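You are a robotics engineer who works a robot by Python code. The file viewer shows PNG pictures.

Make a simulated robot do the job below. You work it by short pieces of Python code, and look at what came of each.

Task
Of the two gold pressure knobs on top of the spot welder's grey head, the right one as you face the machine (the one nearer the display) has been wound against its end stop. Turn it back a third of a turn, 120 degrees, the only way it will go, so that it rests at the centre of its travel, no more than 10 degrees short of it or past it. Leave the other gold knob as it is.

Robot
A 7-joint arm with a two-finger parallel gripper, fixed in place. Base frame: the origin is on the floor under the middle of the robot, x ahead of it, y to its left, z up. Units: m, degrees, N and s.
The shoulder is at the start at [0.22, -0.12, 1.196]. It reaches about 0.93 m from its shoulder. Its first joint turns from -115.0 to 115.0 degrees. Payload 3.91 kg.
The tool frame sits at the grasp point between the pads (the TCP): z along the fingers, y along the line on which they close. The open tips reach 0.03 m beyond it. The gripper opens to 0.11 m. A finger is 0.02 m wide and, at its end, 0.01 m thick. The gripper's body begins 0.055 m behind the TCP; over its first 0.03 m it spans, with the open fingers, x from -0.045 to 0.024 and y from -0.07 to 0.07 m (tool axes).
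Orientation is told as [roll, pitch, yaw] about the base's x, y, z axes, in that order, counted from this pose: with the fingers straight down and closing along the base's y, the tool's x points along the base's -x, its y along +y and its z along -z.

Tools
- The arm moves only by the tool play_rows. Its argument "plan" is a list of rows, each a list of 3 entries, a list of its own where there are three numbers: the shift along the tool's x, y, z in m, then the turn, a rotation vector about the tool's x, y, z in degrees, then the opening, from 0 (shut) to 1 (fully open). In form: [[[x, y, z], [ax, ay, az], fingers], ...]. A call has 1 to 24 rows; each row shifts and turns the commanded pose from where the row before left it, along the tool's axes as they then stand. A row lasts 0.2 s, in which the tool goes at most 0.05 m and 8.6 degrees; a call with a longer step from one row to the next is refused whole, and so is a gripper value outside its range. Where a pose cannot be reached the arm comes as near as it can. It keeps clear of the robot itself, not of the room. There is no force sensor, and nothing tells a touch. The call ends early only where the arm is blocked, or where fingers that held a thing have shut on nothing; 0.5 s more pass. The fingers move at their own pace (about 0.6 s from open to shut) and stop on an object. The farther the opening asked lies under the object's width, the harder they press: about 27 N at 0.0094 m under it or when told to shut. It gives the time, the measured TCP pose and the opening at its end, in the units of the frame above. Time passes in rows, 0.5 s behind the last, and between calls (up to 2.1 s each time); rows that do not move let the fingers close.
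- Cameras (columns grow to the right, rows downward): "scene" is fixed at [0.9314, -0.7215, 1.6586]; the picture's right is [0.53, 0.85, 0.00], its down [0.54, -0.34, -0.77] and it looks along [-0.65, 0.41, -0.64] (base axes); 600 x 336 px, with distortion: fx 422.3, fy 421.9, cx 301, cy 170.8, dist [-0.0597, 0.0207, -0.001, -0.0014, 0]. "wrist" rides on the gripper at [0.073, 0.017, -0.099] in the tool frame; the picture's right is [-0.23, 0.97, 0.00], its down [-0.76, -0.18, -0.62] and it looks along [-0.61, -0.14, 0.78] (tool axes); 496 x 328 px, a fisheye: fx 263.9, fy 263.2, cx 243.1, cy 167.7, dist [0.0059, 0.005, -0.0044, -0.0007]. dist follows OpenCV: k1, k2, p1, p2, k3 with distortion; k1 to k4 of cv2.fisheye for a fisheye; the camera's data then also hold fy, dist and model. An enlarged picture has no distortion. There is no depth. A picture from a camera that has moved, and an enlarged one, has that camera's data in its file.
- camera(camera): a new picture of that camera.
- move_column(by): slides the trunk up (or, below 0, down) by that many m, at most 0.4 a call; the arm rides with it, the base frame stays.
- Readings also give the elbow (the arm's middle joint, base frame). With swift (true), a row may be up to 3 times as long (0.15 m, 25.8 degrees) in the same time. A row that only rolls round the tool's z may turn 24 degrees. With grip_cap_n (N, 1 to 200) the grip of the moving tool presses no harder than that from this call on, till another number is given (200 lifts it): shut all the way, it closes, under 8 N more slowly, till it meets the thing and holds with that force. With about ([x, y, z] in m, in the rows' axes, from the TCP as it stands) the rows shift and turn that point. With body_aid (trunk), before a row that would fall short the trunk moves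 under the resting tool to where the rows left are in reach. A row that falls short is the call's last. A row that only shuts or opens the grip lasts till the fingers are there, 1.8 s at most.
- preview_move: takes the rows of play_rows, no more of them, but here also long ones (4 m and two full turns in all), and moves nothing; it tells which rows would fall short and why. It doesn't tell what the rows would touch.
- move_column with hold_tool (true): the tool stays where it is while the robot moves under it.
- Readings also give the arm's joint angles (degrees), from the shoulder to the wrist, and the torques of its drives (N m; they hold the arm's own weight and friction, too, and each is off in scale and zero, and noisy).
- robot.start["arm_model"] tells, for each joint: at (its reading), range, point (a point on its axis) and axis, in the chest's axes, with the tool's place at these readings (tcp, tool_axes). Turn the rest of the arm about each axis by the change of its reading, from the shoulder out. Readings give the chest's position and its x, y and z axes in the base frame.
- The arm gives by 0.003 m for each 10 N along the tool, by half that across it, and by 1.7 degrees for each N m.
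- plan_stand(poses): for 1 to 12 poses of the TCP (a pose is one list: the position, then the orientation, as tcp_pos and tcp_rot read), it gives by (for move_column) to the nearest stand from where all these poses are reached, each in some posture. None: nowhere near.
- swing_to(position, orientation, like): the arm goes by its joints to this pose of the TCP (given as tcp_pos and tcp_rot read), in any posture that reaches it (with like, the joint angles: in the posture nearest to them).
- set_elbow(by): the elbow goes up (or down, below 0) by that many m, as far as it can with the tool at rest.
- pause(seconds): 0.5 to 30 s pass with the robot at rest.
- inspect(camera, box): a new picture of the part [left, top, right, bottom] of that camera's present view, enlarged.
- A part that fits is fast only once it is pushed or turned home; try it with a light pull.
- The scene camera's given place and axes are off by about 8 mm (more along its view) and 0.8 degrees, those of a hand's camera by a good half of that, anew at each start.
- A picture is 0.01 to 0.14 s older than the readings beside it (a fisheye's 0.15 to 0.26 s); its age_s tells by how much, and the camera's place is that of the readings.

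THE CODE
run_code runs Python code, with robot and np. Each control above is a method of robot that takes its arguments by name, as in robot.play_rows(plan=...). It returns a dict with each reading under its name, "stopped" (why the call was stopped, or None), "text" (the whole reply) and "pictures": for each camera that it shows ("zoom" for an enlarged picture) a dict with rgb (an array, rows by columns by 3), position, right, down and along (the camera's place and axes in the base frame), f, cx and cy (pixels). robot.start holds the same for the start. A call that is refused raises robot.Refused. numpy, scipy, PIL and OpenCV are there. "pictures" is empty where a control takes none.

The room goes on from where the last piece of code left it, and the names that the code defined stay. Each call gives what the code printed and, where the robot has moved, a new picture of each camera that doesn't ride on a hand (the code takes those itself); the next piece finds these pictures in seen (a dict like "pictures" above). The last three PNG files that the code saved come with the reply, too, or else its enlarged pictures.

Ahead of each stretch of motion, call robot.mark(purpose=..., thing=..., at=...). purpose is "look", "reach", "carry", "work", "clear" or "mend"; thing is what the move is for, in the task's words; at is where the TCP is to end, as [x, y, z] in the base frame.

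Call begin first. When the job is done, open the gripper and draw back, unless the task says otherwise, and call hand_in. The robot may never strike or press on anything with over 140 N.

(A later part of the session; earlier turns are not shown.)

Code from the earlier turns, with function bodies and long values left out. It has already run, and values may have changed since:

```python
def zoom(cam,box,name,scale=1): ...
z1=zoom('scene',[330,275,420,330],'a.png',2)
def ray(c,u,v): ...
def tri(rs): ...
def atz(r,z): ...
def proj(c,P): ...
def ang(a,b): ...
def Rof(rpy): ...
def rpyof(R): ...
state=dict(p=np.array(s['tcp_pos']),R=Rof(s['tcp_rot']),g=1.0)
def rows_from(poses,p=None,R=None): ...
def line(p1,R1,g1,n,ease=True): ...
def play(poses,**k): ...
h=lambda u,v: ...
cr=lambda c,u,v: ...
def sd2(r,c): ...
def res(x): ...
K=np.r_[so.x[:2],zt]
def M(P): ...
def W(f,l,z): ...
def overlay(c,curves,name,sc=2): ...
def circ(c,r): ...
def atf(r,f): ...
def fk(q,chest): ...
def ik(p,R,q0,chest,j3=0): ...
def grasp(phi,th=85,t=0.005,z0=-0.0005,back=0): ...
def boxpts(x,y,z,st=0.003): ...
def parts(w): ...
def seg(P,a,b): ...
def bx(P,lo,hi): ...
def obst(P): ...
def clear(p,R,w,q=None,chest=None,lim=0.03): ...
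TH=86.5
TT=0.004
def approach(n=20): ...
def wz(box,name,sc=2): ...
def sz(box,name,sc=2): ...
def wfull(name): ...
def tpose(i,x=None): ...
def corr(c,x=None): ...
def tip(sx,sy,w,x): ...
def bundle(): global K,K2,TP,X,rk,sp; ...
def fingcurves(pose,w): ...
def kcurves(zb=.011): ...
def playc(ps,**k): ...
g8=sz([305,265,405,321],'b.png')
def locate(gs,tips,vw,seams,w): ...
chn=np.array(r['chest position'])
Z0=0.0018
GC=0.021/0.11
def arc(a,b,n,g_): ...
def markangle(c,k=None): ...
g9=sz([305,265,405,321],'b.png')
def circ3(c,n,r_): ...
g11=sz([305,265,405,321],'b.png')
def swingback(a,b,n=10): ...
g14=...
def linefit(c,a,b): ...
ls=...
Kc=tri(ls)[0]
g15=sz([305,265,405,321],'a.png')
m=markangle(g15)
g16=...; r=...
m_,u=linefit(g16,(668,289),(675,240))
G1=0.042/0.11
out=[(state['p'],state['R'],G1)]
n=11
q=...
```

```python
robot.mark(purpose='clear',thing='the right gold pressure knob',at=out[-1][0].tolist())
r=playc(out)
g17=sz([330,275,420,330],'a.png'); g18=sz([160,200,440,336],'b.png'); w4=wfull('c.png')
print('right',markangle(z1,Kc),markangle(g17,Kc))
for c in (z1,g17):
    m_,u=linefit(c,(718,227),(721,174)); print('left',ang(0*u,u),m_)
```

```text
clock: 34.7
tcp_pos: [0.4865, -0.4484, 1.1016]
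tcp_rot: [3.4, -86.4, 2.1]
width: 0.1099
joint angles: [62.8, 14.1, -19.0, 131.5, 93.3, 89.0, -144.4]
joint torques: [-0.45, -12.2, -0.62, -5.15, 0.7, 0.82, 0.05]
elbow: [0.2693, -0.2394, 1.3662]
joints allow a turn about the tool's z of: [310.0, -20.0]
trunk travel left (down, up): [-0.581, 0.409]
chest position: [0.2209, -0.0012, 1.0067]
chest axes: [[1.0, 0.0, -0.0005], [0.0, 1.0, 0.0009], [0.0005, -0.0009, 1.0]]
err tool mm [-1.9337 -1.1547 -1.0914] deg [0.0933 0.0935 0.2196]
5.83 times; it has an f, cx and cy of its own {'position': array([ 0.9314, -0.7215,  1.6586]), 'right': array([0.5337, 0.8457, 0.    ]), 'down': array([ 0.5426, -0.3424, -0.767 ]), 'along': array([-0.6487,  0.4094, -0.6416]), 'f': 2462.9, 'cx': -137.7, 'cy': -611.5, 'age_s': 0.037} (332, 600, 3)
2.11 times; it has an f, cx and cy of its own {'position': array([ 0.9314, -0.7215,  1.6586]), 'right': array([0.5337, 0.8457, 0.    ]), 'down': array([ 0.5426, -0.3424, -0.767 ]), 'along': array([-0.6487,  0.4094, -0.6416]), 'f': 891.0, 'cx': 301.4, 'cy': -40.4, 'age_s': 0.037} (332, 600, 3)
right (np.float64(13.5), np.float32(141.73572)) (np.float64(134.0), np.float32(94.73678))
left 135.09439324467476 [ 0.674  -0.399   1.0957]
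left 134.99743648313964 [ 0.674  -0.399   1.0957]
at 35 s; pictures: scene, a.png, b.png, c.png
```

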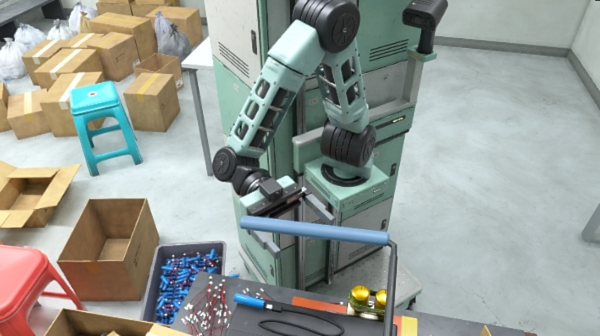

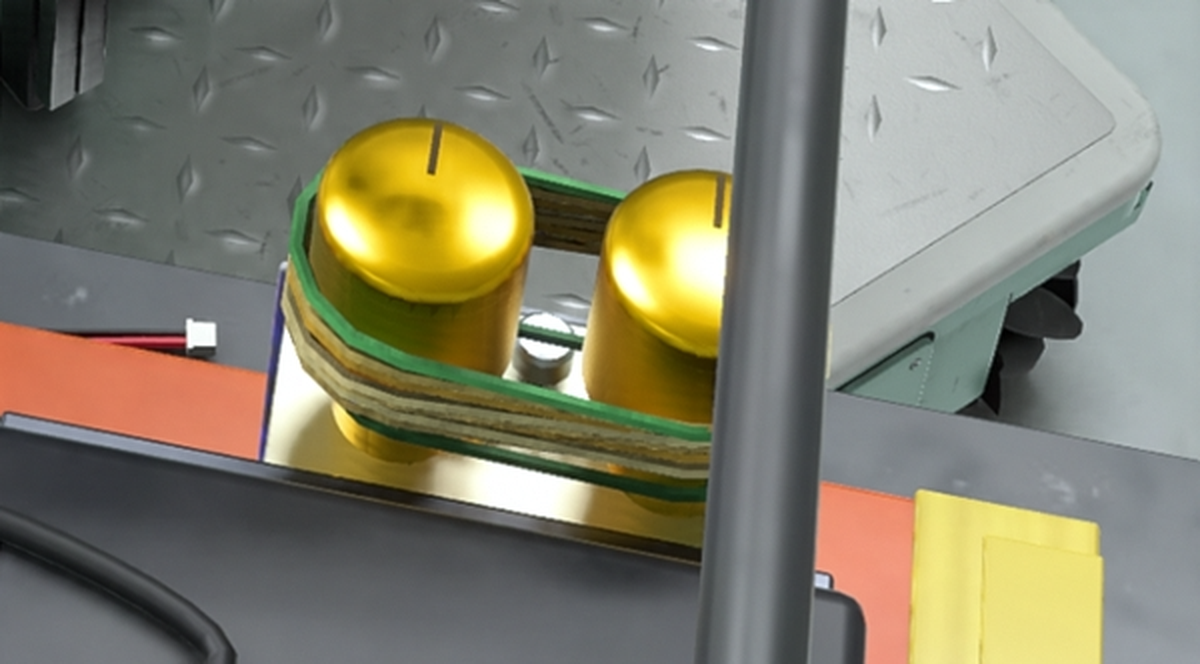

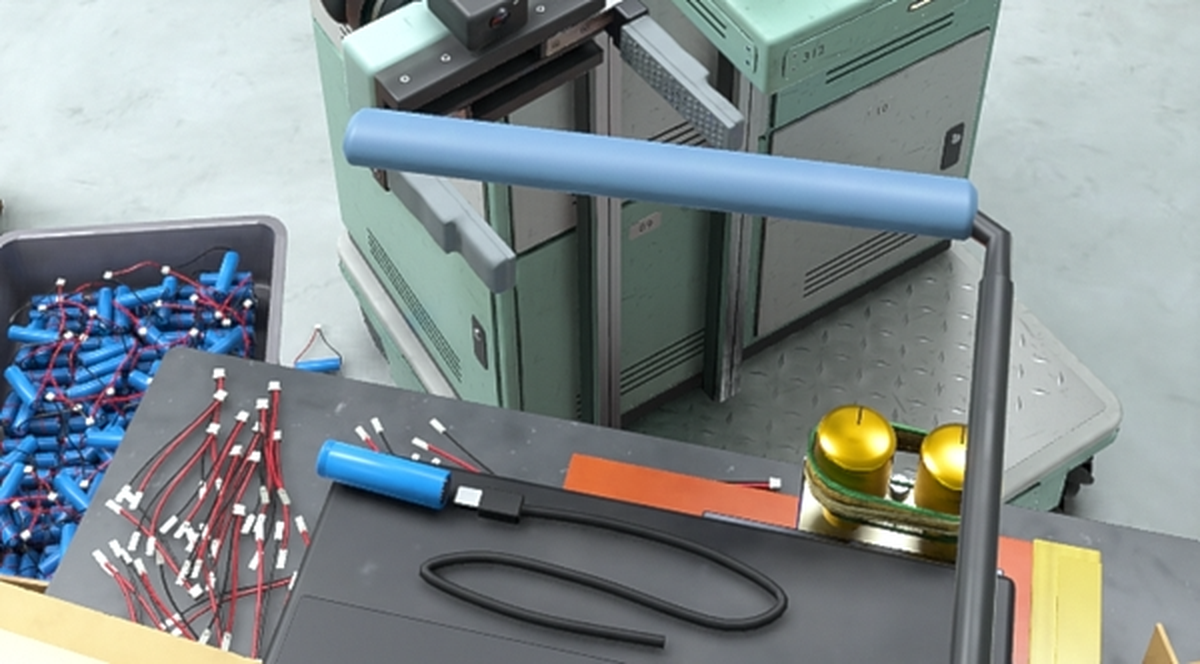

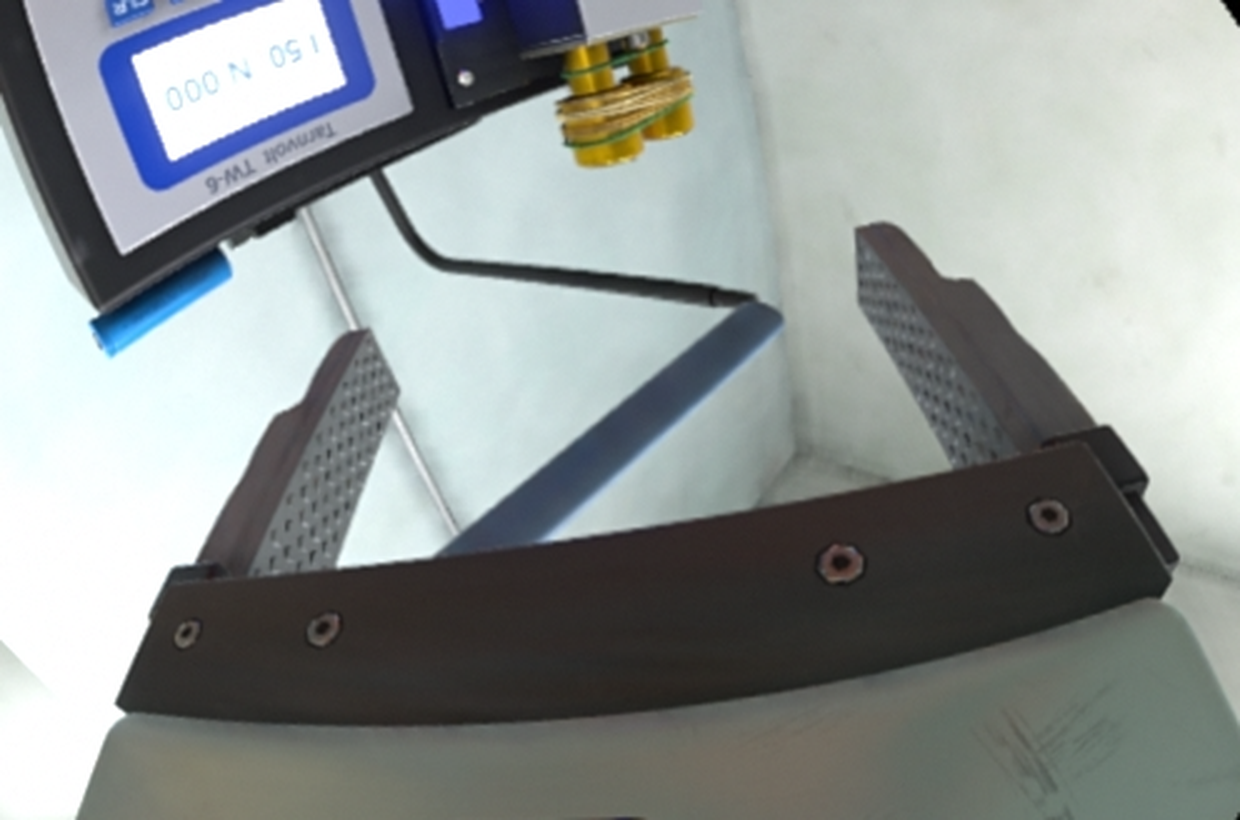

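Request:
hand_in()

```text
Handed in.
```

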